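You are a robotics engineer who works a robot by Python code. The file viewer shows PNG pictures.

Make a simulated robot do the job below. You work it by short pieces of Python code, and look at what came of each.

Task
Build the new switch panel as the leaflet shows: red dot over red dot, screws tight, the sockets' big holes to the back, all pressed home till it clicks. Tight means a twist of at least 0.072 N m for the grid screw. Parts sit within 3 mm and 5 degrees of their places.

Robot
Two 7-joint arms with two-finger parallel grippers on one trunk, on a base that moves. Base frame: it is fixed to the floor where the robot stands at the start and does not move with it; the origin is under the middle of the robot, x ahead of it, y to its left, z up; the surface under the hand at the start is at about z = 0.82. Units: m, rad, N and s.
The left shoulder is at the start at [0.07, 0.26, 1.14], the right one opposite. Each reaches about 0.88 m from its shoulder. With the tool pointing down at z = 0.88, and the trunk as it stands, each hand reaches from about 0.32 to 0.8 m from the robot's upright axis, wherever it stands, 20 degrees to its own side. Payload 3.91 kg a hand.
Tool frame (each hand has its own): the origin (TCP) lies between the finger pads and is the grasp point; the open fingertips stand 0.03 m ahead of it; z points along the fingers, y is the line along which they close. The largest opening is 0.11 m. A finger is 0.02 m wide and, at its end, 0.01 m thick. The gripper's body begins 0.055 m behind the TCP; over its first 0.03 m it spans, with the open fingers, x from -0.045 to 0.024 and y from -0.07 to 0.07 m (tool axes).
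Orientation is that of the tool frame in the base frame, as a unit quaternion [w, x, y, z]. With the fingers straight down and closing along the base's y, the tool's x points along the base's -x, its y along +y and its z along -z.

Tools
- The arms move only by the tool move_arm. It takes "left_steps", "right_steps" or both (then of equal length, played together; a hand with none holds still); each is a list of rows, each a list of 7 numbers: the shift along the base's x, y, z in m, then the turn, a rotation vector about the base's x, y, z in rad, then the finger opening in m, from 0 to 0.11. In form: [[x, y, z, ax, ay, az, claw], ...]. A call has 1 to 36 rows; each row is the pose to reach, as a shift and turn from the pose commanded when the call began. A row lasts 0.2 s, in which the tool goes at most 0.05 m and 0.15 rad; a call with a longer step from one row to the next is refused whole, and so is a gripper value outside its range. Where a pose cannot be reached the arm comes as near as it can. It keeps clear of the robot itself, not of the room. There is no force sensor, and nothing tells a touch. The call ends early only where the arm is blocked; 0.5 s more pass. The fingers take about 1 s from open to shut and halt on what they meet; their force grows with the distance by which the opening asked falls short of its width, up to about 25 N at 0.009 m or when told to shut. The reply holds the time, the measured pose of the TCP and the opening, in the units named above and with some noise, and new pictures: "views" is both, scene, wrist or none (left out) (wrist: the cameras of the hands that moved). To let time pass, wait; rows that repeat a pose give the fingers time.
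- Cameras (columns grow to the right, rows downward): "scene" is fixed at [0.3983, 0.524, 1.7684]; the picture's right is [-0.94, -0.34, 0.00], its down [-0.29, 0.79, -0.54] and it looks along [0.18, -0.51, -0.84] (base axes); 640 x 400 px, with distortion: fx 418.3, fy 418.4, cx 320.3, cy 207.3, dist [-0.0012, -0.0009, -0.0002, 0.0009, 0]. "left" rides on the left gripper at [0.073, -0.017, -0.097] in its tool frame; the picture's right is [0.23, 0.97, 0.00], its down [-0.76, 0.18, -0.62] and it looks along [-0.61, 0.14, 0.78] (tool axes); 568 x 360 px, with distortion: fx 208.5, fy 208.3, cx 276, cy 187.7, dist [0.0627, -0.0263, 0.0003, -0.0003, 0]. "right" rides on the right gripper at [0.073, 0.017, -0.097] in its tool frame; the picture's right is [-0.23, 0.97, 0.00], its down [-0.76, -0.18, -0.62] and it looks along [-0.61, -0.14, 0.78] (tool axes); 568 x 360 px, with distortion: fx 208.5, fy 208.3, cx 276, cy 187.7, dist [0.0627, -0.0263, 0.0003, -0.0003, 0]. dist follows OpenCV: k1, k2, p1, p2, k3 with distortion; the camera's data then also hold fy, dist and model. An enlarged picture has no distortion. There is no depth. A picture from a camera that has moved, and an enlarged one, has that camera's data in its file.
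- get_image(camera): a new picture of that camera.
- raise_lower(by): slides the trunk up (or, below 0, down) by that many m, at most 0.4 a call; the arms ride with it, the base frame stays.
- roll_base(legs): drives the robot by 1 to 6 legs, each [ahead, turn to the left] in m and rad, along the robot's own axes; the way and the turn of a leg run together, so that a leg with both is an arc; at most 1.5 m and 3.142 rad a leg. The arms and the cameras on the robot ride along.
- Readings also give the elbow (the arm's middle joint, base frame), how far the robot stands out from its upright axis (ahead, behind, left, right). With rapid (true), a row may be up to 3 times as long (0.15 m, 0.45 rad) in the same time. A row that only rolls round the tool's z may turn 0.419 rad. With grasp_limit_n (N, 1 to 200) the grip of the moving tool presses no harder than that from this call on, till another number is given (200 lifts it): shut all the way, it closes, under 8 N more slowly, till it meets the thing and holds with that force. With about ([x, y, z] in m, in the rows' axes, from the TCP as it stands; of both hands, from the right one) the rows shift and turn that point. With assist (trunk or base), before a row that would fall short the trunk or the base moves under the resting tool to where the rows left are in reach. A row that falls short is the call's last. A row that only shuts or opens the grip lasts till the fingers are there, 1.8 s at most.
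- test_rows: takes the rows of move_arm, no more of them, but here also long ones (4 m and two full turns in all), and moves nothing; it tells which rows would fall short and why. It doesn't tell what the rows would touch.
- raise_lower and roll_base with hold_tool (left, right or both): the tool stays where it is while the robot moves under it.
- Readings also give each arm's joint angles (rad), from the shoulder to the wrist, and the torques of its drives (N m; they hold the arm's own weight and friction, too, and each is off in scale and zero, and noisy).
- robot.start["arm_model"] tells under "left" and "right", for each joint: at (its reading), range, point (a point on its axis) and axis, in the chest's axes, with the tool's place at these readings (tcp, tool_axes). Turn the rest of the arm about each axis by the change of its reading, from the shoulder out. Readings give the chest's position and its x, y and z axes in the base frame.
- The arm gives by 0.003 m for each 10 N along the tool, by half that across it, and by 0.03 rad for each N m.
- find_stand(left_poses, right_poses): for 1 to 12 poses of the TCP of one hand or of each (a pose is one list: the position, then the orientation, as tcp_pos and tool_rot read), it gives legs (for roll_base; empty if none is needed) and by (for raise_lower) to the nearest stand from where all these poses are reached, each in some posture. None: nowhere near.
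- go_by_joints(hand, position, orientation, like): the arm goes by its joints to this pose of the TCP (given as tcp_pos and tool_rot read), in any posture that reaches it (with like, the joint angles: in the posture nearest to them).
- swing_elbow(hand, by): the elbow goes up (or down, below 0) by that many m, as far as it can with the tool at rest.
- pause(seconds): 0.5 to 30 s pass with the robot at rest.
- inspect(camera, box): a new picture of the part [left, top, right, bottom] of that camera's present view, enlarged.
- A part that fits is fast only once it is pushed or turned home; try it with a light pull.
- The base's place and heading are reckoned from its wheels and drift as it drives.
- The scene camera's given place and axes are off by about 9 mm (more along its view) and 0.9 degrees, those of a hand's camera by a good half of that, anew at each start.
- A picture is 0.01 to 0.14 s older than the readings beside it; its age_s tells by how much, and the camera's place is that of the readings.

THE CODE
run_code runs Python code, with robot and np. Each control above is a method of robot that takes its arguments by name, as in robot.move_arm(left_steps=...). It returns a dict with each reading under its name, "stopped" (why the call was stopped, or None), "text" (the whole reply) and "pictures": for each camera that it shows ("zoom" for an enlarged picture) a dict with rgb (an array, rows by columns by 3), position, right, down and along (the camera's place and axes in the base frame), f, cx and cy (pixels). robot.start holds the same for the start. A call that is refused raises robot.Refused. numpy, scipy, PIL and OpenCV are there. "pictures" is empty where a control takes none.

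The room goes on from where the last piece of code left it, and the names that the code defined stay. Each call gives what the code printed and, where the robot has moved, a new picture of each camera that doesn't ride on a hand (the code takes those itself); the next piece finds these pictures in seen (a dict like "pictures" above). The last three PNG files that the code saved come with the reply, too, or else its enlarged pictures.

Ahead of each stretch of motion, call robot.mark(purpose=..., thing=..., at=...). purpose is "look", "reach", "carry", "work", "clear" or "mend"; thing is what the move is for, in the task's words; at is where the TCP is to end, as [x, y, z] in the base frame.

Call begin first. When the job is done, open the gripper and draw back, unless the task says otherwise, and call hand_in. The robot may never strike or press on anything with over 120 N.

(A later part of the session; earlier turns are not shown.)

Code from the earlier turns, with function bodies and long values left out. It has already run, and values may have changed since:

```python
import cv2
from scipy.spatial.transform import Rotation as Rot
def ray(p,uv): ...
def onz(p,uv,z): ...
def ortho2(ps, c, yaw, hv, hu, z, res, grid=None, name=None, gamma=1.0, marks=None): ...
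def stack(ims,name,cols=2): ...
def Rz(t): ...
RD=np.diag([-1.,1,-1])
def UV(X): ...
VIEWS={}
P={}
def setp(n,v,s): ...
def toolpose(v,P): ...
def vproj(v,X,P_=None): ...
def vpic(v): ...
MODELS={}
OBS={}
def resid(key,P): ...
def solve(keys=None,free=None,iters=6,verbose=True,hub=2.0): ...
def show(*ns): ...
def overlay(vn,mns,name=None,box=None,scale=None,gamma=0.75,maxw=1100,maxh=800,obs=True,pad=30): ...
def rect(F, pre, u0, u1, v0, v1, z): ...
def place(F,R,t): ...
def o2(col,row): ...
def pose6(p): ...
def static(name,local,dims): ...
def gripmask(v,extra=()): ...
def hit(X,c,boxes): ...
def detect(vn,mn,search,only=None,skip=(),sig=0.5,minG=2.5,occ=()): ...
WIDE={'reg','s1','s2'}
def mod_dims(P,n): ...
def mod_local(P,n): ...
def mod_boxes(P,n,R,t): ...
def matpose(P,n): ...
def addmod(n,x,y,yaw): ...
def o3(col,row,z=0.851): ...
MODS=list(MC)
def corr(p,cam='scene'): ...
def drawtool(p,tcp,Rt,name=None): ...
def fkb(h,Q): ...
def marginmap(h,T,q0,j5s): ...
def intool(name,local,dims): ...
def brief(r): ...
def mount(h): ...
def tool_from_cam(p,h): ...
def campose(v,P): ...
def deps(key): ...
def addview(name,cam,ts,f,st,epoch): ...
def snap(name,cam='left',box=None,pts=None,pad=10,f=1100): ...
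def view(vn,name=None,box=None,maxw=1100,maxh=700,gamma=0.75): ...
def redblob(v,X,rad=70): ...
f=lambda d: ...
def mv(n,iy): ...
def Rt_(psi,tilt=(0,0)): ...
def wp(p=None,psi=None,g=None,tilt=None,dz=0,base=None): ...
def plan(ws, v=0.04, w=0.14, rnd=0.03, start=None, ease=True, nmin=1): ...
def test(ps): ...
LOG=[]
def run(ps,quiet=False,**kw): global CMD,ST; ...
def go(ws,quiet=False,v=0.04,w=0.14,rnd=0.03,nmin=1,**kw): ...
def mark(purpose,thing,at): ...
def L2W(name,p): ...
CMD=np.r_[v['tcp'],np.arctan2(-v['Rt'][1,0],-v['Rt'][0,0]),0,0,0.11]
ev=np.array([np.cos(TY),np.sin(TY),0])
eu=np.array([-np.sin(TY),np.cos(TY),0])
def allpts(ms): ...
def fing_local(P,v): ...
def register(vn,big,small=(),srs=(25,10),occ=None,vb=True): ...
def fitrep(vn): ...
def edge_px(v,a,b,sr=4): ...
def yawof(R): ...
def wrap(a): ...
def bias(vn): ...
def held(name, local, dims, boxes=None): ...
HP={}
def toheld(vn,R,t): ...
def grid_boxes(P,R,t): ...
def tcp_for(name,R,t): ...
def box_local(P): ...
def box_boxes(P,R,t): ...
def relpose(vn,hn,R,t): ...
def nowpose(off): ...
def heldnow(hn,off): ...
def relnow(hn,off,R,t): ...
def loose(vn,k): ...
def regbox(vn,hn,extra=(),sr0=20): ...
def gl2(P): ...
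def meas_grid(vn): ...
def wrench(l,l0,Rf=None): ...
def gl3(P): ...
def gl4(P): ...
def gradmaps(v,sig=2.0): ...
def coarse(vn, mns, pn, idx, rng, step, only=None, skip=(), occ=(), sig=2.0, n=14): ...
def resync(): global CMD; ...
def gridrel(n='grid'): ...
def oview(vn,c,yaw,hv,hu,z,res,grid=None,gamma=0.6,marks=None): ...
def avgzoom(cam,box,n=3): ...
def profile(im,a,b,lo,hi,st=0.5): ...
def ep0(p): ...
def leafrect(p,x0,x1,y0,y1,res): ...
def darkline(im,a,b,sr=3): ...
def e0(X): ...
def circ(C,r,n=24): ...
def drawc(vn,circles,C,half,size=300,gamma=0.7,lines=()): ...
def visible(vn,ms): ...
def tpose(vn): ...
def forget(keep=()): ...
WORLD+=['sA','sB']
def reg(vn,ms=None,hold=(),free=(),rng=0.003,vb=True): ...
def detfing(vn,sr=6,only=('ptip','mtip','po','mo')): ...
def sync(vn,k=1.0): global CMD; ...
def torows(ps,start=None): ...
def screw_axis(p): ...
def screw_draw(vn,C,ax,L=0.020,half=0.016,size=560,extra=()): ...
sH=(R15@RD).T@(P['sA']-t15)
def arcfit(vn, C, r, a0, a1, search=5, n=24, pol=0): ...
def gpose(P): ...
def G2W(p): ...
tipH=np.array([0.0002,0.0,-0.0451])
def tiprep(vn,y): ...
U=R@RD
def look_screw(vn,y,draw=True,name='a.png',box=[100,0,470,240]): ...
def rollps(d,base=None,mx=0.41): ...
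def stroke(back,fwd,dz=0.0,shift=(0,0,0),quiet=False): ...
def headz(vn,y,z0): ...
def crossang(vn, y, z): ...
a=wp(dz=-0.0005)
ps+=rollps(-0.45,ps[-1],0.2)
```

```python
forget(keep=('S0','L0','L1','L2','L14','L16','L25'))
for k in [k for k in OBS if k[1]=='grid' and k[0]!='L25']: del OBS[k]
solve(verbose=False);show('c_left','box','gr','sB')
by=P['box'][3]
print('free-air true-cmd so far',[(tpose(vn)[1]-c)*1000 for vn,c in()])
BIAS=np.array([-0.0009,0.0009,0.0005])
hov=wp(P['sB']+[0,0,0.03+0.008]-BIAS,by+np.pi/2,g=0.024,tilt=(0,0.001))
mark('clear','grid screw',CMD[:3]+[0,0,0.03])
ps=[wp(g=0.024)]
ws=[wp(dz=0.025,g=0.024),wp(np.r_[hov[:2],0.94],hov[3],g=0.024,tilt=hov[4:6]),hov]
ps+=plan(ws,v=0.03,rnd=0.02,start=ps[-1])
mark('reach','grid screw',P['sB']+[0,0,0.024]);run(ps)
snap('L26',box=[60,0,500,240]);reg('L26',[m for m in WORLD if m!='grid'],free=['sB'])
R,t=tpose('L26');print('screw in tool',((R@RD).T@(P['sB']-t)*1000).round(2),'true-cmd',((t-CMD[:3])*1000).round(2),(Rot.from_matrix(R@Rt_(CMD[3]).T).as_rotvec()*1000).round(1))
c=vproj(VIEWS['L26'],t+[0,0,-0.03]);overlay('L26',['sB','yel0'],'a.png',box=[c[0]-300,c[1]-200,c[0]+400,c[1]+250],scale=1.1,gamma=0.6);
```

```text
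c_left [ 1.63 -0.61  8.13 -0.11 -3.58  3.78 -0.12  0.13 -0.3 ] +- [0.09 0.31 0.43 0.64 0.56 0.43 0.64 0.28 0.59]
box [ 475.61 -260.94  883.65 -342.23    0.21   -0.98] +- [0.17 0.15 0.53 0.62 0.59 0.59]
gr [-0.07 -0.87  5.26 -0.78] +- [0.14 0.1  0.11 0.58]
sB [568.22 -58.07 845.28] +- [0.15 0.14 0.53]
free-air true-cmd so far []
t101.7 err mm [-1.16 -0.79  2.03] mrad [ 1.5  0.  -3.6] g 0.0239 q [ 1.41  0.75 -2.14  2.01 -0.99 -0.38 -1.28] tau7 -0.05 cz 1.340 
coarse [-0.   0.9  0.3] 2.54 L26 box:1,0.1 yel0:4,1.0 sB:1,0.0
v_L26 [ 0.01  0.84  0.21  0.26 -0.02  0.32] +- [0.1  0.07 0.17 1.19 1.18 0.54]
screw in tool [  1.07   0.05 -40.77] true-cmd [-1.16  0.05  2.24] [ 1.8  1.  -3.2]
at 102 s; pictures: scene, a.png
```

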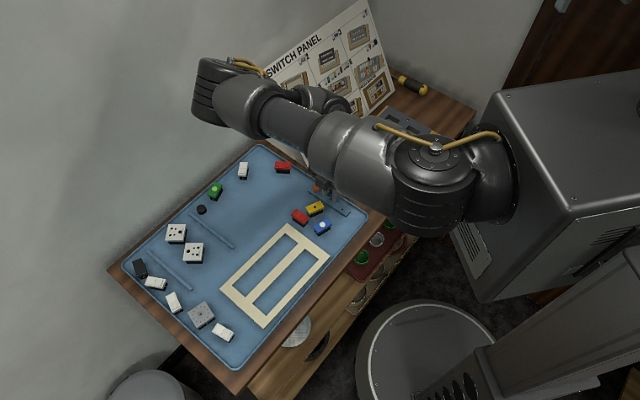

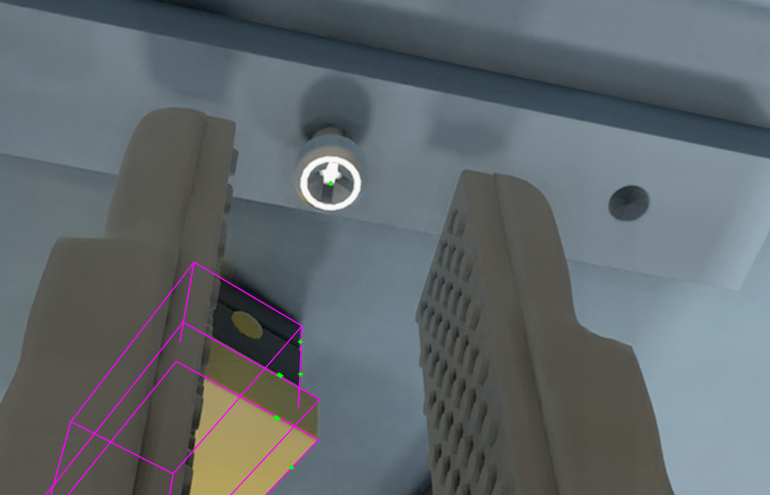

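```python
d=P['sB']-t;Wg=wp(CMD[:3]+[d[0],d[1],-0.0151])
go([wp(Wg[:3]+[0,0,0.008],base=Wg),Wg],v=0.007,rnd=0.003)
run([wp(g=0.0)])
snap('L27',box=[120,0,440,240]);reg('L27',[m for m in WORLD if m not in('sB','grid')])
R,t=tpose('L27');sH=(R@RD).T@(P['sB']-t);print('screw in tool',sH*1000,'true-cmd',((t-CMD[:3])*1000).round(2))
tipH=np.array([sH[0],0,sH[2]-0.02]);U=R@RD
WORLD.remove('sB')
hR=G2W([0,-0.107,0])
hov=wp(hR+[0,0,-tipH[2]+0.003]-BIAS,by+np.radians(296),tilt=(0.0,0.0))
ws=[wp(dz=0.035),wp(np.r_[CMD[:2]-0.04*eu[:2],0.962],CMD[3]+0.6,tilt=hov[4:6]),wp(np.r_[hov[:2],0.962],hov[3],tilt=hov[4:6]),hov]
ps=plan(ws,v=0.02,w=0.145,rnd=0.012);ps=ps[:-1]+plan([hov],v=0.005,start=ps[-2]);tt=test(ps);print(len(ps),tt)
stack([screw_draw('L27',U@(tipH+[0,0,0.02])+t,U@[0,0,-1.],half=0.012,size=400)],'a.png',1)
```

```text
t102.7 err mm [-1.26 -0.35  2.4 ] mrad [ 0.8 -2.6 -3.9] g 0.0239 q [ 1.37  0.74 -2.14  1.98 -0.96 -0.4  -1.32] tau7 -0.05 cz 1.340 
t103.7 err mm [-1.07 -0.26  2.19] mrad [ 0.7 -2.6 -3.8] g 0.0081 q [ 1.37  0.74 -2.14  1.98 -0.96 -0.4  -1.32] tau7 -0.01 cz 1.340 
Traceback (most recent call last):
  File "code80", line 5, in <module>
    snap('L27',box=[120,0,440,240]);reg('L27',[m for m in WORLD if m not in('sB','grid')])
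                                    ~~~^^^^^^^^^^^^^^^^^^^^^^^^^^^^^^^^^^^^^^^^^^^^^^^^^^^
  File "code64", line 7, in reg
    c=coarse(vn,me,'v_'+vn,[0,1,2],[rng]*3,[0.0003]*3,occ=occ,skip=('Wb','i'),n=8)
ValueError: need at least one array to concatenate
at 104 s; pictures: scene, 1130_zoom.png, 1131_zoom.png, 1132_zoom.png
```

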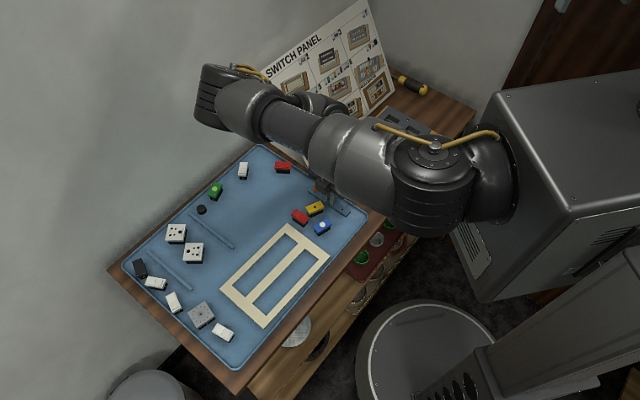

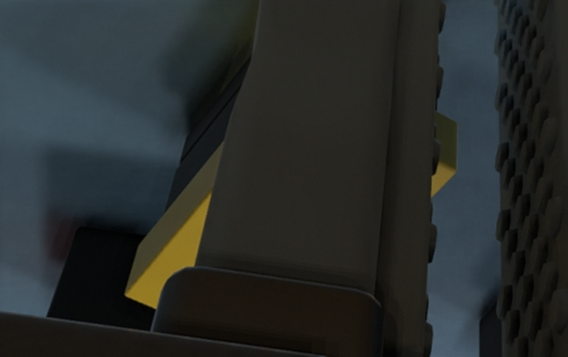

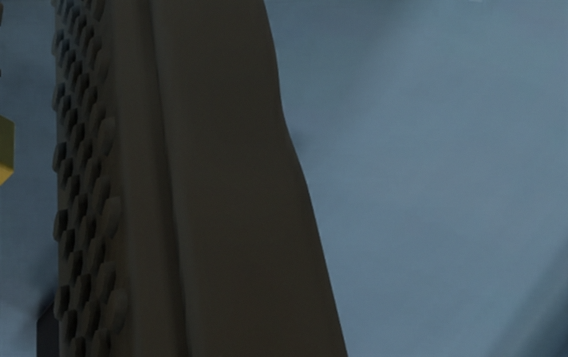

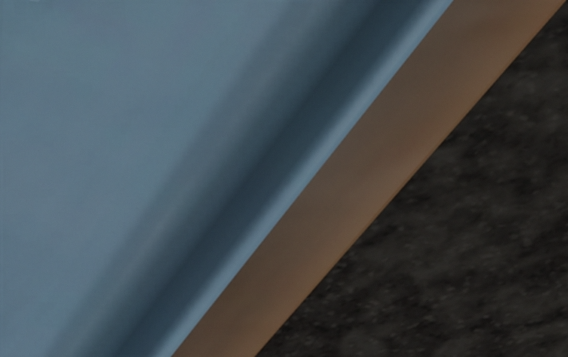

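```python
tipH=np.array([0.0001,0,-0.0456])
WORLD.remove('sB')
hR=G2W([0,-0.107,0])
hov=wp(hR+[0,0,-tipH[2]+0.004]-BIAS,by+np.radians(296),tilt=(0.0,0.0))
ws=[wp(dz=0.035),wp(np.r_[CMD[:2]-0.04*eu[:2],0.962],CMD[3]+0.6,tilt=hov[4:6]),wp(np.r_[hov[:2],0.962],hov[3],tilt=hov[4:6]),hov]
ps=plan(ws,v=0.02,w=0.145,rnd=0.012);tt=test(ps);print(len(ps),tt)
R,t=tpose('L27');U=R@RD
im0=screw_draw('L27',U@(tipH+[0,0,0.02])+t,U@[0,0,-1.],half=0.012,size=400);stack([im0],'a.png',1)
if tt.startswith('every'):
    mark('carry','grid screw',hov[:3]-[0,0,0.017]);run(ps)
    for k in [k for k in OBS if k[1]=='grid' and k[0]!='L25']: del OBS[k]
    snap('L28');reg('L28',free=['gr']);tip=tiprep('L28',-0.107);R,t=tpose('L28');U=R@RD
    stack([im0,screw_draw('L28',U@(tipH+[0,0,0.02])+t,U@[0,0,-1.],extra=[(G2W([0,-0.107,0]),0.00315)],half=0.014,size=400),drawc('L28',[],U@(tipH+[0,0,0.009])+t,0.014,400,0.6)],'a.png',3);show('gr')
```

```text
29 every row is in reach
t109.8 err mm [-0.07  1.22  2.01] mrad [-3.5  3.1 -2.1] g 0.0081 q [ 1.46 -0.06 -1.95  1.02 -1.2   0.1   2.25] tau7 -0.03 cz 1.340 
coarse [-0.3 -0.  -0. ] 2.23 L28 box:2,0.9 grid:25,0.5
v_L28 [-0.06  0.33 -0.14  1.24 -1.15  0.6 ] +- [0.15 0.16 0.13 0.76 0.81 0.96]
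tip [   0.35 -107.21   10.64] grid hole [  -0.   -107.37    5.31] true-cmd [-0.14  1.56  1.88] [-2.2  1.9 -1.5]
gr [ 0.18 -0.37  5.31 -1.75] +- [0.15 0.15 0.12 1.02]
at 110 s; pictures: scene, a.png
```

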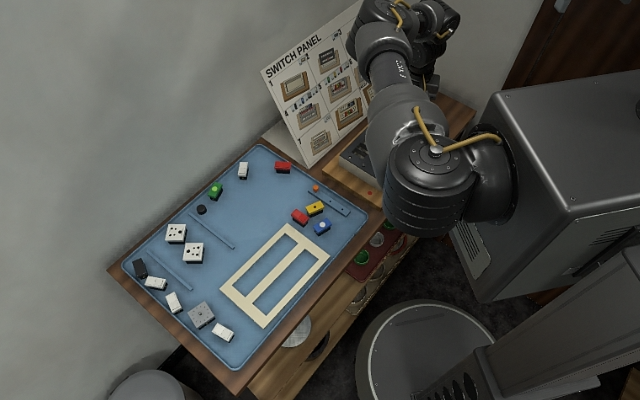

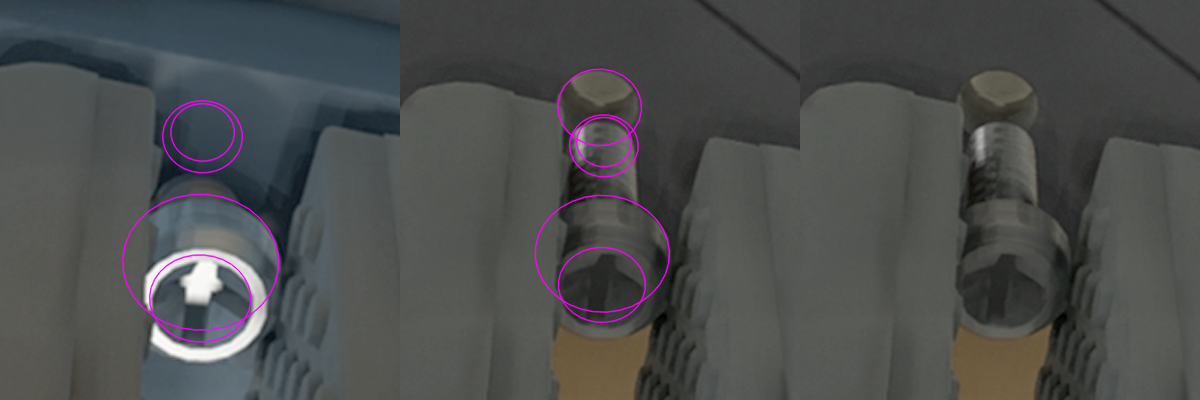

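```python
tipH=np.array([0.00025,0,-0.04525]);Rb,tb=pose6(P['box']);W=CMD.copy()
d1=Rb@[-0.00042,0.0003,0];d2=Rb@[-0.00042,0.00055,0]
mark('work','grid screw',CMD[:3]-[0,0,0.019])
run([wp(W[:3]+d1,dz=-0.002),wp(W[:3]+d1,dz=-0.004),wp(W[:3]+d1,dz=-0.006),wp(W[:3]+d2,dz=-0.008),wp(W[:3]+d2,dz=-0.010),wp(W[:3]+d2,dz=-0.013),wp(W[:3]+d2,dz=-0.016),wp(W[:3]+d2,dz=-0.0185),wp(W[:3]+d2,dz=-0.0198)])
for k in [k for k in OBS if k[1]=='grid' and k[0]!='L25']: del OBS[k]
tip=look_screw('L29',-0.107,box=[0,0,568,250]);print(headz('L29',-0.107,0.0127))
```

```text
t111.8 err mm [-0.12  1.61  2.44] mrad [-2.8  0.1 -2.7] g 0.0081 q [ 1.43 -0.08 -1.96  0.96 -1.17  0.09  2.22] tau7 -0.03 cz 1.340 
coarse [-0.  -0.6  0.3] 2.38 L29 box:1,0.5 grid:25,0.6
v_L29 [ 0.09 -0.61  0.26  0.72 -1.76  0.29] +- [0.37 0.19 0.13 0.69 0.74 1.06]
tip [   0.42 -107.23   -7.98] grid hole [   0.25 -107.27    5.3 ] true-cmd [-0.02  1.    2.7 ] [-2.1 -1.7 -2.4]
(np.float64(12.92), array([1.5, 1. ]))
at 112 s; pictures: scene, a.png
```

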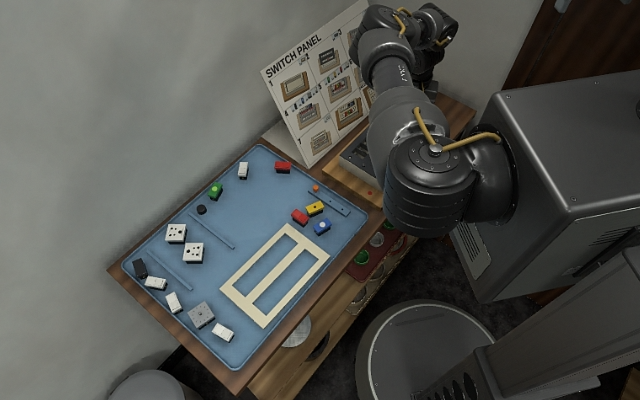

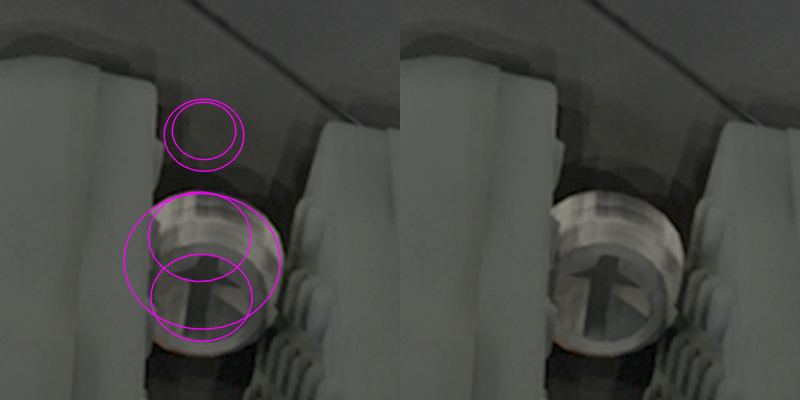

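```python
ps=[wp(dz=-0.0005)];ps+=rollps(-5.2,ps[-1]);tt=test(ps);print(tt)
def lk(vn,z):
    for k in [k for k in OBS if k[1]=='grid' and k[0]!='L25']: del OBS[k]
    snap(vn,box=[60,0,540,240]);reg(vn,vb=False);R,t=tpose(vn);Rb,tb=pose6(P['box'])
    print('tool axis at tips',(Rb.T@(R@[0,0,0.0304]+t-tb)*1000-[0,0,5.3]).round(2),'true-cmd',((t-CMD[:3])*1000).round(2),'head',headz(vn,-0.107,z))
if tt.startswith('every'):
    run(ps);lk('L30',0.0122)
    stack([crossang(vn,-0.107,z) for vn,z in(('L29',0.0129),('L30',0.0122))],'a.png',4)
```

```text
every row is in reach
t115.1 err mm [-0.02  1.33  2.03] mrad [-3.6 -3.2 -6.2] g 0.0081 q [ 1.55 -0.14 -2.32  1.07 -0.88  0.31 -2.74] tau7 -0.05 cz 1.343 
tool axis at tips [   0.4  -106.7     0.74] true-cmd [0.08 1.25 2.38] head (np.float64(12.76), array([3. , 2.5]))
at 115 s; pictures: scene, a.png
```

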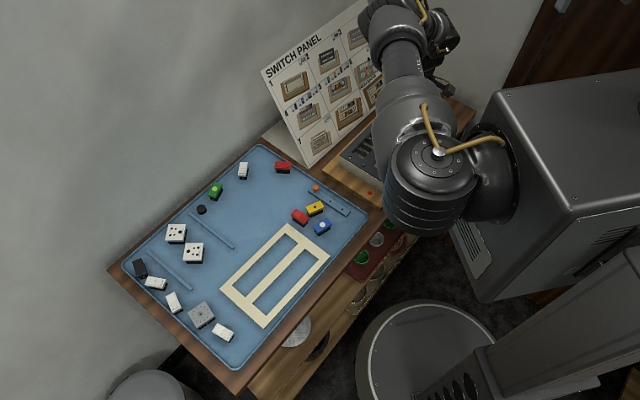

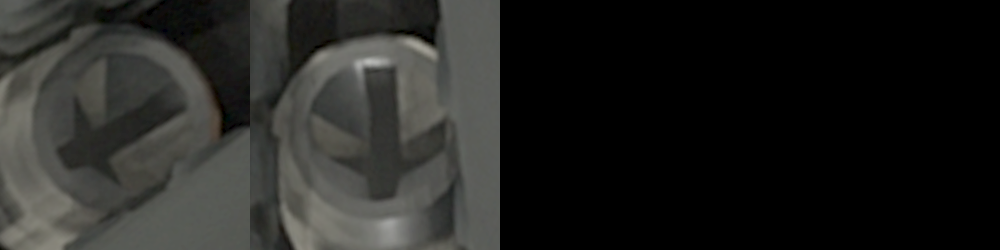

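```python
stroke(5.65,5.68,dz=0.0008)
stroke(5.68,5.68)
lk('L31',0.0110)
stroke(5.68,5.68)
lk('L32',0.0102)
stack([crossang(vn,-0.107,z) for vn,z in(('L30',0.0126),('L31',0.0112),('L32',0.0105))],'a.png',4)
```

```text
t123.0 err mm [-0.85  1.1   1.34] mrad [ 1.6 -1.6  1.5] g 0.008 q [ 1.56 -0.15 -2.34  1.08 -0.86  0.33 -2.74] tau7 0.0 cz 1.341 
t130.9 err mm [0.13 0.57 1.16] mrad [-5.9 -5.9 -1.2] g 0.008 q [ 1.57 -0.15 -2.36  1.09 -0.84  0.33 -2.72] tau7 -0.01 cz 1.341 
tool axis at tips [   1.08 -106.75    0.33] true-cmd [0.65 1.01 1.17] head (np.float64(11.33), array([3. , 1.5]))
t138.5 err mm [-1.29 -0.39  0.93] mrad [-3.  -0.6 -1.7] g 0.0075 q [ 1.56 -0.14 -2.32  1.08 -0.88  0.31 -2.76] tau7 -0.04 cz 1.338 
tool axis at tips [   0.09 -106.7     0.12] true-cmd [-0.13  1.33  0.96] head (np.float64(10.59), array([3.25, 1.75]))
at 139 s; pictures: scene, a.png
```

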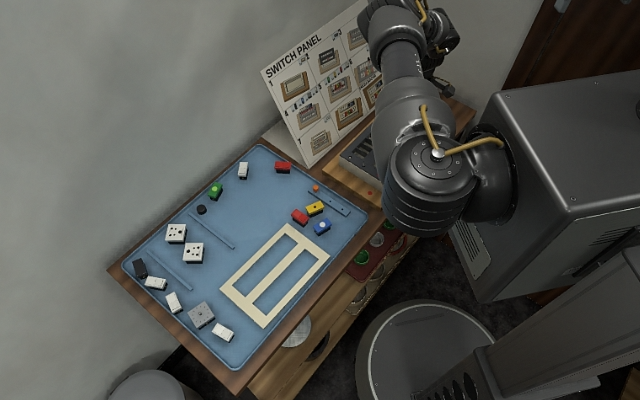

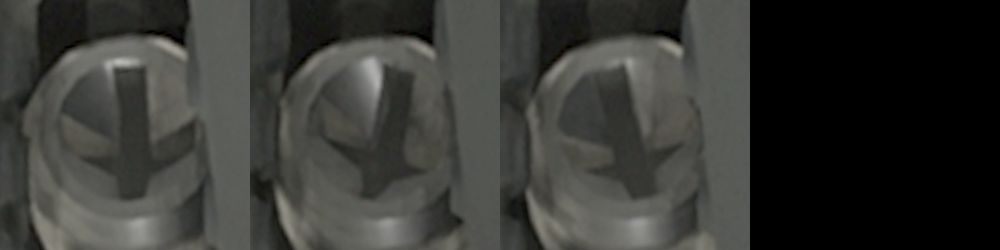

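```python
stroke(2.1,2.1,dz=0.0006);print(LOG[-1]['tau'])
lk('L33',0.0102)
stack([crossang(vn,-0.107,z) for vn,z in(('L31',0.0112),('L32',0.0105),('L33',0.0105))],'a.png',4)
```

```text
t143.1 err mm [-1.74  1.33  2.97] mrad [-2.8  0.2 -7. ] g 0.0075 q [ 1.56 -0.14 -2.31  1.09 -0.88  0.31 -2.77] tau7 -0.03 cz 1.338 
[18.44 -1.98  5.05 -3.36  0.07  0.41 -0.03]
tool axis at tips [  -0.19 -106.69    1.88] true-cmd [-0.34  1.44  2.11] head (np.float64(9.94), array([ 6.25, -1.  ]))
at 143 s; pictures: scene, a.png
```

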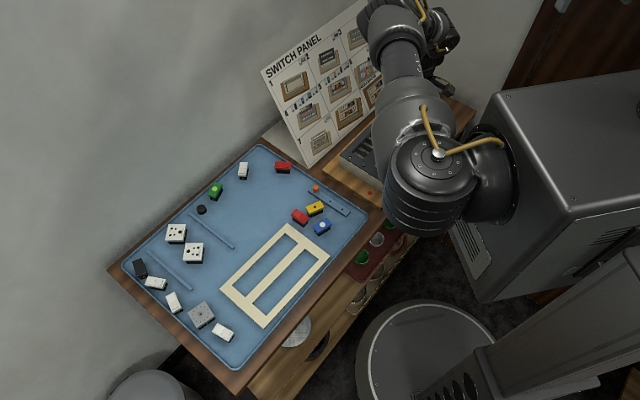

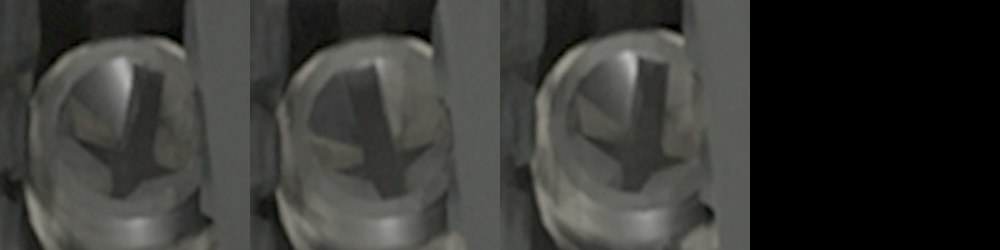

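```python
stroke(2.3,2.3,dz=-0.0005);print(LOG[-1]['tau'])
lk('L34',0.0100)
stack([crossang(vn,-0.107,z) for vn,z in(('L32',0.0105),('L33',0.0102),('L34',0.0102))],'a.png',4)
```

```text
t147.7 err mm [-0.7  -0.15  2.49] mrad [ 0.5 -0.7 -3.1] g 0.0075 q [ 1.56 -0.14 -2.31  1.08 -0.89  0.31 -2.77] tau7 -0.09 cz 1.340 
[19.13 -0.57  4.48 -3.28 -0.33 -0.05 -0.09]
tool axis at tips [  -0.08 -106.66    1.03] true-cmd [-0.22  1.33  1.76] head (np.float64(10.23), array([3.75, 1.  ]))
at 148 s; pictures: scene, a.png
```

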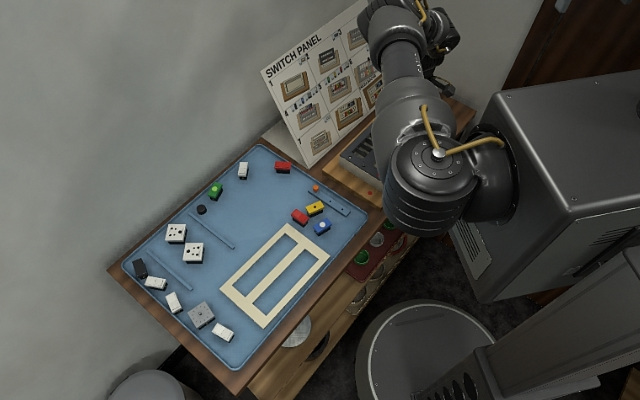

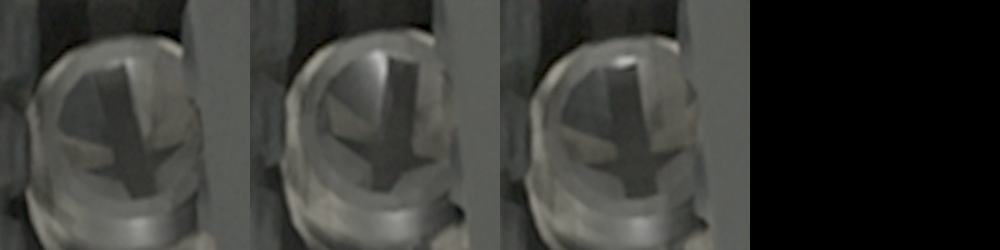

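```python
stroke(0.85,0.85,dz=-0.0004);print(LOG[-1]['tau'])
lk('L35',0.0100)
stack([crossang(vn,-0.107,z) for vn,z in(('L33',0.0102),('L34',0.0102),('L35',0.0102))],'a.png',4)
```

```text
t151.4 err mm [-1.74  1.82  2.03] mrad [-2.9  2.2 -0.2] g 0.0074 q [ 1.56 -0.14 -2.31  1.08 -0.88  0.31 -2.76] tau7 -0.05 cz 1.339 
[18.82 -1.12  4.7  -4.28  0.19 -0.39 -0.05]
tool axis at tips [  -0.92 -106.63    1.06] true-cmd [-0.94  1.72  2.2 ] head (np.float64(10.16), array([4.25, 0.75]))
at 151 s; pictures: scene, a.png
```

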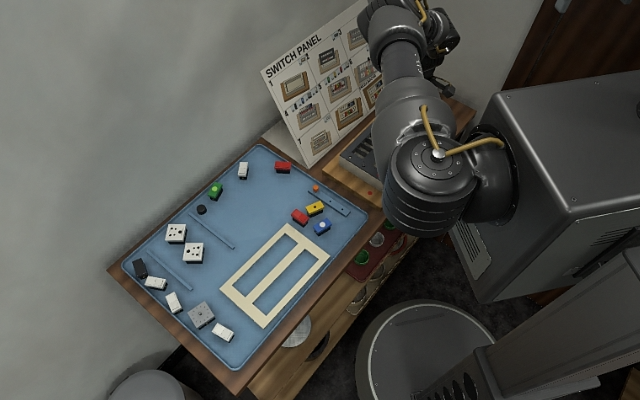

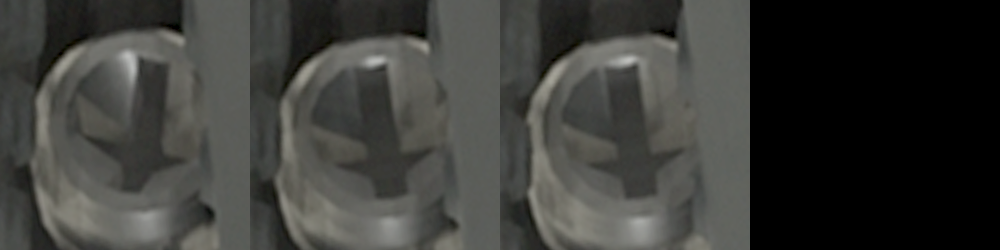

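```python
forget(keep=('S0','L0','L1','L2','L25','L35'))
solve(verbose=False);show('gr','md','zm')
def poly(c,yaw,x0,x1,y0,y1): return np.array([c[:2]+Rz(yaw)[:2,:2]@p for p in([x0,y0],[x1,y0],[x1,y1],[x0,y1])])
def pdist(A,B):
    def d1(A,B):
        s=np.linspace(0,1,25)[:,None];pts=np.concatenate([A[i]*(1-s)+A[(i+1)%4]*s for i in range(4)])
        return min(-cv2.pointPolygonTest((B*1000).astype(np.float32),tuple(map(float,p*1000)),True) for p in pts)
    return min(d1(A,B),d1(B,A))
def mpoly(n): hl,hw=mod_dims(P,n)[:2];return poly(P[n+'0'],P[n+'0'][2],-0.0225,0.0225,-hw,hw)
def clear(n,g,left):
    out=[]
    for s in(1,-1):
        F=poly(P[n+'0'],P[n+'0'][2],*sorted([s*g/2,s*(g/2+0.0105)]),-0.0102,0.0102)
        out+=[(round(pdist(F,mpoly(m)),1),m) for m in left if m!=n]
    return sorted(out)[:2]
for n in MODS: print(n,UV(P[n+'0']).round(3),np.degrees(P[n+'0'][2]-by).round(0),'g54',clear(n,0.054,MODS),'g60',clear(n,0.06,MODS))
```

```text
gr [-0.11 -0.72  5.22 -0.88] +- [0.13 0.08 0.11 0.49]
md [21.81 10.99  8.53 18.74  9.61 28.36 22.39 21.  ] +- [0.02 0.01 0.03 0.02 0.01 0.04 0.04 0.06]
zm [825.4] +- [0.52]
black [0.571 0.79 ] -23.0 g54 [(-1.7, 'wA'), (58.5, 'wA')] g60 [(-3.5, 'wA'), (61.5, 'wA')]
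wA [0.571 0.731] 29.0 g54 [(0.3, 'black'), (12.7, 'wB')] g60 [(-1.6, 'black'), (10.7, 'wB')]
wB [0.577 0.661] -20.0 g54 [(7.1, 'wA'), (7.5, 'reg')] g60 [(4.1, 'wA'), (7.4, 'reg')]
reg [0.557 0.591] -13.0 g54 [(5.1, 'wC'), (17.1, 'wB')] g60 [(2.3, 'wC'), (16.8, 'wB')]
wC [0.554 0.524] 11.0 g54 [(3.0, 'reg'), (64.2, 'reg')] g60 [(0.3, 'reg'), (67.1, 'reg')]
s1 [0.453 0.795] -141.0 g54 [(20.7, 's2'), (60.7, 's2')] g60 [(20.7, 's2'), (63.5, 's2')]
s2 [0.462 0.721] 40.0 g54 [(20.9, 's1'), (60.6, 's1')] g60 [(20.9, 's1'), (62.7, 'wA')]
green [0.302 0.812] -70.0 g54 [(37.0, 'wD'), (82.9, 's1')] g60 [(35.0, 'wD'), (79.9, 's1')]
wD [0.205 0.803] -54.0 g54 [(40.6, 'green'), (75.7, 'redF')] g60 [(39.4, 'green'), (75.8, 'redF')]
redF [0.128 0.725] 35.0 g54 [(59.5, 'wD'), (123.6, 'yel')] g60 [(56.5, 'wD'), (122.0, 'yel')]
redN [0.224 0.582] 0.0 g54 [(6.9, 'blue'), (16.7, 'yel')] g60 [(3.9, 'blue'), (19.3, 'yel')]
yel [0.179 0.57 ] 66.0 g54 [(-4.4, 'redN'), (35.2, 'blue')] g60 [(-7.1, 'redN'), (36.4, 'blue')]
blue [0.209 0.521] 74.0 g54 [(19.7, 'redN'), (31.0, 'yel')] g60 [(19.7, 'redN'), (31.0, 'yel')]
at 151 s; pictures: none, as the robot has not moved
```

```python
lib8=r'''
def boxpts(x0,x1,y0,y1,z0,z1): return np.array([[x,y,z] for x in np.linspace(x0,x1,3) for y in np.linspace(y0,y1,5) for z in(z0,(z0+z1)/2,z1)])
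def ringpts(r,zs): return np.array([[r*np.cos(a),r*np.sin(a),z] for a in np.linspace(0,6.28,24) for z in zs])
GP=np.concatenate([boxpts(-0.024,0.024,-0.07,0.07,0.055,0.115),boxpts(0.02,0.048,-0.027,0.027,0.065,0.12),boxpts(-0.105,-0.06,-0.04,0.003,0.085,0.125),ringpts(0.046,(0.11,0.15)),ringpts(0.062,(0.16,0.19,0.22)),boxpts(-0.012,0.012,-0.045,0.045,-0.03,0.055)])
def roomclear(ps):
    w=l=1
    for p in ps:
        X=GP@(Rt_(p[3],p[4:6])@RD).T+p[:3];u=X@eu;v=X@ev;z=X[:,2]
        w=min(w,(0.878-v).min());l=min(l,np.maximum(np.maximum(u-0.073,(0.678+(z-0.823)*0.575-v)*0.867),z-1.085).min())
    return round(w*1000),round(l*1000)
def safe_run(ps,minc=6,**kw):
    c=roomclear(ps);tt=test(ps)
    if min(c)<minc or not tt.startswith('every'): raise RuntimeError('not run: clearance %s, %s'%(c,tt))
    print('rows',len(ps),'clear',c,end=' ');return run(ps,**kw)
ZT=0.975;TIP=0.0304;GDEP=0.0063
BI={'mat':np.array([-0.001,0.0003,0.0015]),'box':np.array([-0.0007,0.001,0.001])}
def errs(vn):
    R,t=tpose(vn);return 'true-cmd %s %s'%(((t-CMD[:3])*1000).round(2),(Rot.from_matrix(R@Rt_(CMD[3],CMD[4:6]).T).as_rotvec()*1000).round(1))
def mtop(n): return matpose(P,n)
def pick_target(n,turn,side=0,along=0):
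    R,t=mtop(n);psi=P[n+'0'][2]+turn
    return t+R@[along,side,0]+[0,0,TIP-GDEP],psi
def flight(end,lift=None,z=None,first=(),g=None,via=()):
    z=z or ZT;up=wp(np.r_[CMD[:2],max(CMD[2]+0.012,min(z,CMD[2]+(lift or 0.05)))],g=CMD[6] if not first else first[-1][6])
    over=wp(np.r_[end[:2],max(end[2]+0.024,0.93 if end[2]<0.92 else z)],base=end)
    ws=[up]+list(via)
    d=np.linalg.norm(over[:2]-up[:2])
    if not via and abs(over[2]-z)>0.01 and d>0.2: 
        k=min(0.8,max(0.3,(0.12-UV(up)[0])/max(UV(over)[0]-UV(up)[0],1e-3)));m=up+(over-up)*k;m[2]=z;ws.append(m)
    if not via and abs(up[2]-z)>0.01 and d>0.1:
        k=min(0.7,max(0.25,(UV(up)[0]-0.13)/max(UV(up)[0]-UV(over)[0],1e-3)));m=up+(over-up)*k;m[2]=z;ws.append(m)
    st=first[-1] if first else CMD
    ps=plan(ws+[over,wp(dz=0.004,base=end)],v=0.04,w=0.14,rnd=0.014,start=st,ease=True)
    return list(first)+ps+[end]
def look_pick(vn,n):
    snap(vn);reg(vn,[m for m in WORLD if m not in('grid',)],free=[n+'0'])
    R,t=tpose(vn);Rm,tm=mtop(n);print('module in tool',((R@RD).T@(tm-t)*1000).round(2),'yaw',round(np.degrees(wrap(P[n+'0'][2]-yawof(R))),2),errs(vn))
def modheld(n):
    held(n+'H',lambda P:mod_local(P,n),['md'],lambda P,R,t:mod_boxes(P,n,R,t))
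def nomask(vn,fn):
    v=VIEWS[vn];m=v['mask'];R,t=toolpose(v,P);g=v['grip']/2;mm=np.zeros(m.shape,np.uint8)
    for b in [(-0.0105,0.0105,s*(g+0.0002),s*(g+0.02),-0.056,0.0305) for s in(1,-1)]:
        X=np.array([[x,y,z] for x in b[0:2] for y in b[2:4] for z in b[4:6]])@R.T+t
        cv2.fillConvexPoly(mm,cv2.convexHull(np.clip(vproj(v,X),-3e4,3e4).astype(np.int32)),1)
    v['mask']=mm>0
    try: return fn()
    finally: v['mask']=m
def fit_held(vn,n,rng=(0.0015,0.0006,0.0012)):
    h=n+'H'
    def f():
        c=coarse(vn,h,h,[0,1,2],rng,[0.00015]*3,sig=1.5,n=10)
        for sr in(3.5,2.5):
            detect(vn,h,sr,sig=0.8,minG=1.2);solve([k for k in OBS if k[1]==h],free=[h],verbose=False)
        return c
    c=nomask(vn,f);print('held: coarse',c[0],round(c[1],2),list(OBS[(vn,h)]),resid((vn,h),P).round(1));show(h)
def after_grip(vn,n):
    WORLD.remove(n+'0');snap(vn,box=[40,0,520,250]);ms=visible(vn,[m for m in WORLD if m!='grid'])
    try: reg(vn,ms)
    except Exception as e: print('no reg',e)
    p=toheld(vn,*mtop(n));p[1]=0;p[3]=np.sign(p[3])*np.pi/2;p[4]=0
    setp(n+'H',p,[0.0008,0.0002,0.0005,0.006,0.004,0.012]);modheld(n);print(errs(vn),'grip',VIEWS[vn]['grip']);fit_held(vn,n)
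SLOT={}
def slotpose(n):
    x,y=SLOT[n];R,t=gpose(P);return R,R@[x,y,0]+t
def place_hover(n,phi,h=0.0105):
    R,t=slotpose(n);psi=np.arctan2(R[1,0],R[0,0])+phi-(P[n+'H'][3]-np.sign(P[n+'H'][3])*np.pi/2)
    top=t+[0,0,P['md'][5]+h];return wp(top-Rz(psi)@P[n+'H'][:3]-BI['box'],psi,tilt=(0,0))
def relslot(vn,n):
    R,t=slotpose(n);Rh,th=HP[n+'H'](P,VIEWS[vn]);b=th+Rh@[0,0,-P['md'][5]];Q=R.T@Rh
    if Q[0,0]<0: Q=Q@Rz(np.pi)
    return R.T@(b-t),Rot.from_matrix(Q).as_rotvec(),R.T@(th-t)
def pic_held(vn,n,ms=(),half=300,scale=0.9,obs=True):
    c=vproj(VIEWS[vn],HP[n+'H'](P,VIEWS[vn])[1]-[0,0,0.016]);return overlay(vn,[n+'H']+list(ms),box=[c[0]-half,c[1]-half*0.8,c[0]+half,c[1]+half*0.7],scale=scale,gamma=0.55,obs=obs)
def slotmodel(n):
    def f(P,v):
        x,y=SLOT[n];hw=(0.023 if n in WIDE else 0.0115)-P['gd'][3]/2;F={};rect(F,'s',y-hw,y+hw,x-0.01965,x+0.01965,0);return place(F,*gpose(P))
    MODELS['slot']=(['gr'],f);return 'slot'
def look_place(vn,n,fit=True,box=None):
    snap(vn,box=box);OBS.pop((vn,n+'H'),None)
    if fit: fit_held(vn,n,rng=(0.0006,0.0003,0.0006))
    reg(vn,hold=[n+'H']);b,r,tp=relslot(vn,n)
    print('bottom vs slot',(b*1000).round(2),'mrad',(r*1000).round(1),'top z %.2f'%(tp[2]*1000),errs(vn));return b,r,tp
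'''
open('lib8.py','w').write(lib8); exec(lib8)
SLOT.update(wB=(0.034,0.0805),wC=(0.034,0.0575),wA=(0.034,0.0345),wD=(0.034,0.0115),reg=(0.034,-0.023),blue=(0.034,-0.0575),black=(0.034,-0.0805),
 s2=(-0.034,0.069),redN=(-0.034,0.0345),yel=(-0.034,0.0115),green=(-0.034,-0.0115),redF=(-0.034,-0.0345),s1=(-0.034,-0.069))
n='wB';tg,psi=pick_target(n,1.5*np.pi);print(np.degrees(psi),np.degrees(CMD[3]))
end=wp(tg+[0,0,0.017]-BI['mat'],psi,g=0.054,tilt=(0,0))
ps=flight(end,lift=0.06,first=[wp(g=0.02)]);print(len(ps),roomclear(ps),test(ps))
end2=wp(tg+[0,0,0.017]-BI['mat'],psi-np.pi,g=0.054,tilt=(0,0));ps2=flight(end2,lift=0.06,first=[wp(g=0.02)]);print(len(ps2),roomclear(ps2),test(ps2))
for p in ps[::3]: print(UV(p).round(3),p[2:].round(3))
```

```text
230.88424415159076 -23.26541024438761
38 (142, 95) every row is in reach
26 (142, 98) every row is in reach
[-0.199  0.534] [ 0.918 -0.406  0.     0.     0.02 ]
[-0.169  0.539] [ 0.975 -0.237  0.     0.     0.021]
[-0.098  0.551] [0.975 0.17  0.    0.    0.024]
[-0.027  0.563] [0.975 0.577 0.    0.    0.028]
[0.044 0.574] [0.975 0.984 0.    0.    0.031]
[0.115 0.586] [0.975 1.39  0.    0.    0.034]
[0.186 0.598] [0.968 1.797 0.    0.    0.037]
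[0.258 0.609] [0.961 2.204 0.    0.    0.04 ]
[0.329 0.621] [0.954 2.611 0.    0.    0.043]
[0.4   0.633] [0.947 3.018 0.    0.    0.046]
[0.471 0.644] [0.94  3.424 0.    0.    0.049]
[0.542 0.656] [0.933 3.831 0.    0.    0.052]
[0.577 0.662] [0.897 4.03  0.    0.    0.054]
at 151 s; pictures: scene
```

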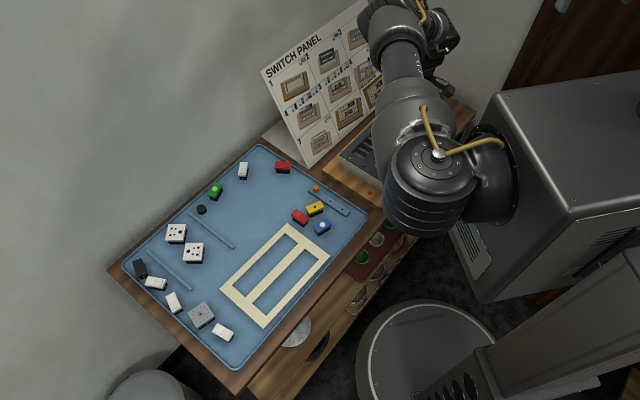

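```python
mark('reach','white switch',tg)
safe_run(ps2)
look_pick('L36','wB')
overlay('L36',visible('L36',[m for m in WORLD if m!='grid']),'a.png',box=[300,0,2800,1400],maxh=550);
```

```text
rows 26 clear (142, 98) t158.0 err mm [-1.54  0.04  3.17] mrad [-1.2 -0.1 -2.6] g 0.0541 q [ 1.25  1.71 -2.09  1.53 -0.73  0.08 -2.97] tau7 0.03 cz 1.338 
coarse [ 1.2 -0.3 -0.6] 2.47 L36 black0:10,1.4 wA0:8,0.8 wB0:8,0.4 reg0:11,0.8 wC0:10,0.7 s10:1,0.3
v_L36 [ 1.13 -0.16 -0.77  0.35  0.32 -0.54] +- [0.05 0.06 0.04 0.93 0.48 0.19]
module in tool [  0.04   0.83 -42.  ] yaw -89.89 true-cmd [-0.41 -0.12  2.4 ] [-0.8  0.2 -3.2]
at 158 s; pictures: scene, a.png
```

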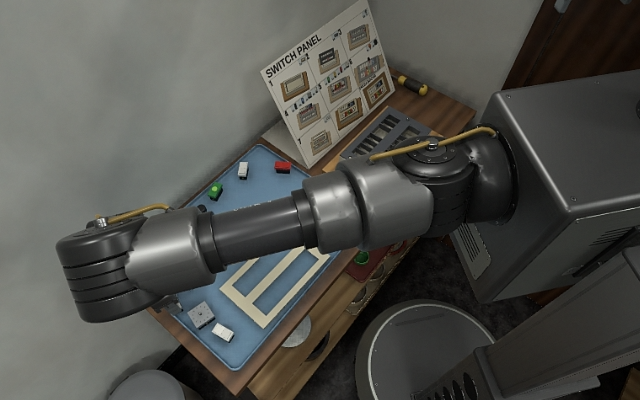

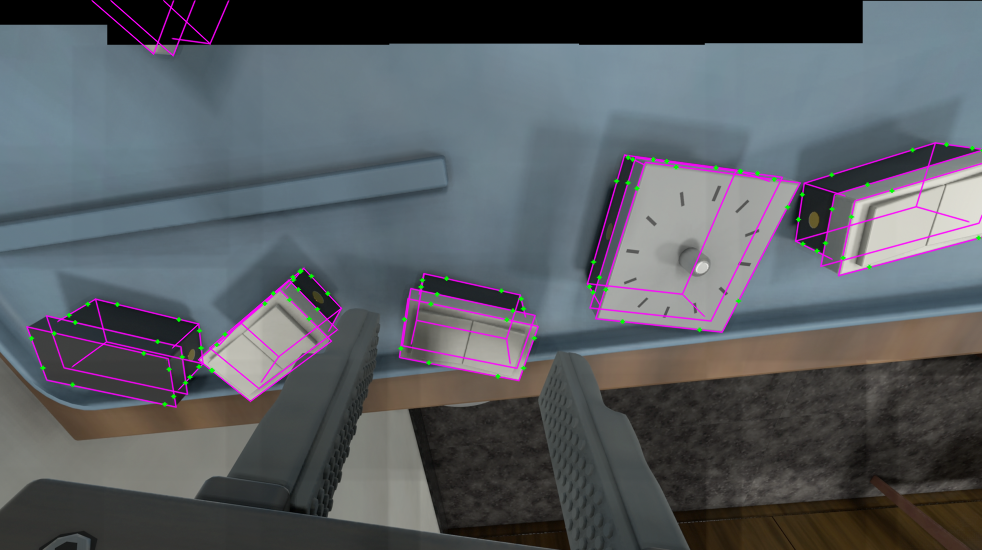

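```python
solve(verbose=False)
def grip_from(vn,n,turn,side=0,along=0):
    R,t=tpose(vn);tg,psi=pick_target(n,turn,side,along);dpsi=wrap(psi-yawof(R))
    Wg=wp(CMD[:3]+tg-t,CMD[3]+dpsi);h=CMD[2]-Wg[2]
    run([wp(dz=h*0.72,base=Wg),wp(dz=h*0.36,base=Wg),wp(dz=h*0.1,base=Wg),Wg,wp(g=0.03,base=Wg)])
def carry(n,phi,thing):
    end=place_hover(n,phi);end[6]=CMD[6];ps=flight(end,lift=0.045)
    R,t=slotpose(n);mark('carry',thing,end[:3]-[0,0,0.030]);safe_run(ps)
grip_from('L36','wB',np.pi/2)
after_grip('L37','wB');im0=pic_held('L37','wB')
carry('wB',np.pi/2,'white switch')
b,r,tp=look_place('L38','wB')
stack([im0,pic_held('L38','wB',[slotmodel('wB')])],'a.png')
```

```text
t160.5 err mm [-0.56  1.72  1.12] mrad [ 0.8 -0.1  1.5] g 0.0428 q [ 1.21  1.66 -2.15  1.49 -0.63  0.1  -2.93] tau7 -0.05 cz 1.338 
coarse [-0.9 -0.9 -0.3] 2.57 L37 black0:9,0.6 wA0:9,0.7 reg0:11,0.8 wC0:7,1.6
v_L37 [-0.88 -0.82 -0.47  0.68  0.59  1.12] +- [0.05 0.04 0.04 0.94 0.53 0.26]
true-cmd [-1.44  0.9   0.66] [1.5 0.5 2.6] grip 0.0428
held: coarse [ 0.75 -0.    0.3 ] 2.76 ['tr', 'tl', 'ur', 'zr', 'e1', 'e2'] [ 0.5 -0.9  0.   0.2 -0.4  0.6 -0.3 -0.1  0.3 -0.5  0.2  0.1]
wBH [    0.51     0.04   -21.94 -1571.8      0.06     1.05] +- [0.14 0.08 0.24 3.12 3.46 3.53]
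rows 19 clear (143, 91) t165.1 err mm [-2.45  0.71  1.27] mrad [-0.5 -1.2  3.3] g 0.0428 q [ 1.48  0.47 -1.89  1.76 -1.23 -0.15 -1.18] tau7 -0.01 cz 1.338 
held: coarse [ 0.15 -0.15 -0.45] 1.45 ['tr', 'tl', 'ur', 'zr', 'e1', 'e2'] [ 1.9  1.1  1.3  1.6 -0.3  0.3 -0.2 -0.1 -2.6 -1.4  1.   0.1]
wBH [    0.35    -0.02   -21.85 -1572.42     0.28    -3.17] +- [0.11 0.07 0.2  2.61 3.33 2.73]
coarse [ 0.3 -0.3 -0. ] 2.25 L38 wBH:6,1.6 box:2,3.8 grid:33,1.1 redF0:7,1.0
v_L38 [ 0.41 -0.18 -0.07  0.18  1.37  0.77] +- [0.04 0.05 0.04 0.72 0.46 0.25]
bottom vs slot [-1.04 -0.97 10.79] mrad [2.1 1.6 3.5] top z 39.17 true-cmd [-2.03  0.53  1.2 ] [-0.3  0.2  4.1]
at 165 s; pictures: scene, a.png
```

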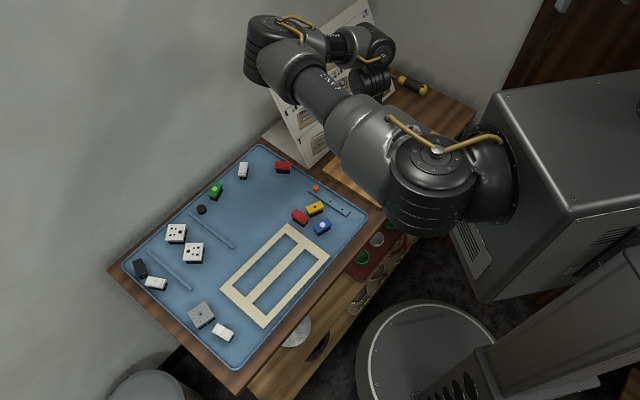

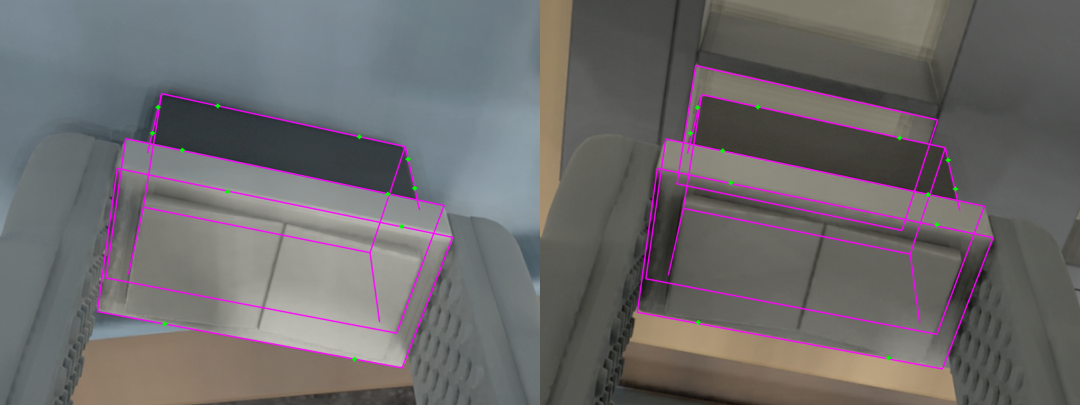

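```python
solve(verbose=False);show('gr','c_left');fitrep('L38');b,r,tp=relslot('L38','wB');print(b*1000,r*1000)
Rg,_=gpose(P)
def lower(b,r,h,extra=(0,0)):
    d=Rg@[-b[0]+extra[0],-b[1]+extra[1],0];W=CMD.copy();dz=h-b[2];dp=-r[2] if abs(r[2])>0.005 else 0
    return [wp(W[:3]+d*k,W[3]+dp*k,dz=dz*s) for k,s in((0.7,0.3),(1,0.7),(1,1))]
run(lower(b,r,0.0025))
b,r,tp=look_place('L39','wB',fit=False)
stack([pic_held('L39','wB',[slotmodel('wB')],obs=False)],'a.png',1)
```

```text
gr [-0.2  -0.73  5.22 -1.05] +- [0.11 0.08 0.1  0.42]
c_left [ 1.51 -0.8   8.32 -0.14 -2.84  3.63  0.07  0.03 -0.72] +- [0.07 0.24 0.32 0.58 0.43 0.36 0.59 0.26 0.56]
L38 wBH:6,1.5 box:2,1.1 grid:33,0.9 redF0:7,0.7
[-1.0201 -0.981  10.8362] [2.8351 1.41   2.9673]
t166.0 err mm [-2.43  2.07  0.65] mrad [-0.  -2.3  1.9] g 0.0428 q [ 1.47  0.47 -1.9   1.75 -1.22 -0.16 -1.2 ] tau7 0.01 cz 1.338 
coarse [ 0.9 -1.5  0.9] 2.23 L39 box:2,1.2 grid:34,1.0 redF0:8,0.8
v_L39 [ 0.94 -1.3   0.61  0.49  2.35  1.19] +- [0.03 0.04 0.04 0.63 0.4  0.22]
bottom vs slot [0.5  0.39 2.54] mrad [3.4 1.6 2.4] top z 30.91 true-cmd [-1.48  0.77  1.26] [0.5 0.1 3.1]
at 166 s; pictures: scene, a.png
```

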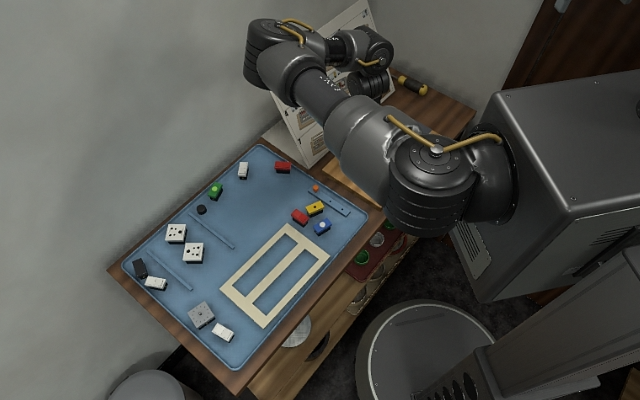

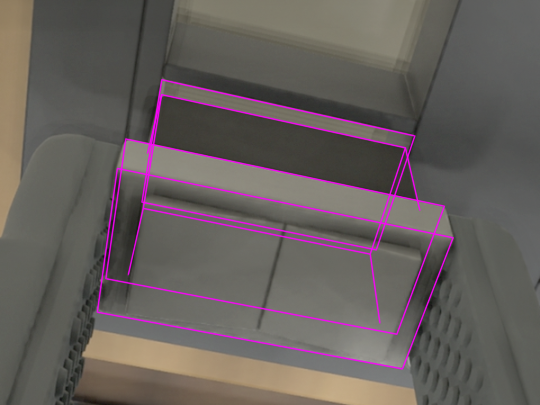

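```python
def insert_rows(b,r,tp,press,k=0.8):
    d=Rg@[-b[0]*k,-b[1]*k,0];W=wp(CMD[:3]+d,CMD[3]-(r[2] if abs(r[2])>0.005 else 0));tr=tp[2]-0.0085
    zs=[min(0.002,b[2]*0.6),b[2]+0.001]+list(np.linspace(b[2]+0.001,tr,4)[1:])+[tr+press*0.55,tr+press]
    return [wp(dz=-z,base=W) for z in zs],wp(dz=-tr,base=W)
ps,Wh=insert_rows(b,r,tp,0.007)
mark('work','white switch',Wh)
l0=LOG[-1];run(ps);print(wrench(LOG[-1],l0))
b,r,tp=look_place('L40','wB',fit=False)
stack([pic_held('L40','wB',[slotmodel('wB')],obs=False)],'a.png',1)
```

```text
t167.5 err mm [-1.71  1.45  8.65] mrad [ 0.2 -0.2  2.7] g 0.0431 q [ 1.42  0.46 -1.91  1.7  -1.18 -0.18 -1.24] tau7 0.0 cz 1.340 
(array([ 0.8,  3.4, 13.2]), array([-0.28,  0.09,  0.01]))
coarse [ 0.3 -0.6 -0. ] 2.54 L40 box:1,0.7 grid:31,0.8
v_L40 [ 0.25 -0.69 -0.12  0.84  0.35 -0.71] +- [0.03 0.03 0.05 0.62 0.62 0.29]
bottom vs slot [  0.08   0.08 -19.6 ] mrad [3.8 1.9 1.3] top z 8.78 true-cmd [-1.47  0.76  8.53] [1.  0.2 2. ]
at 168 s; pictures: scene, a.png
```

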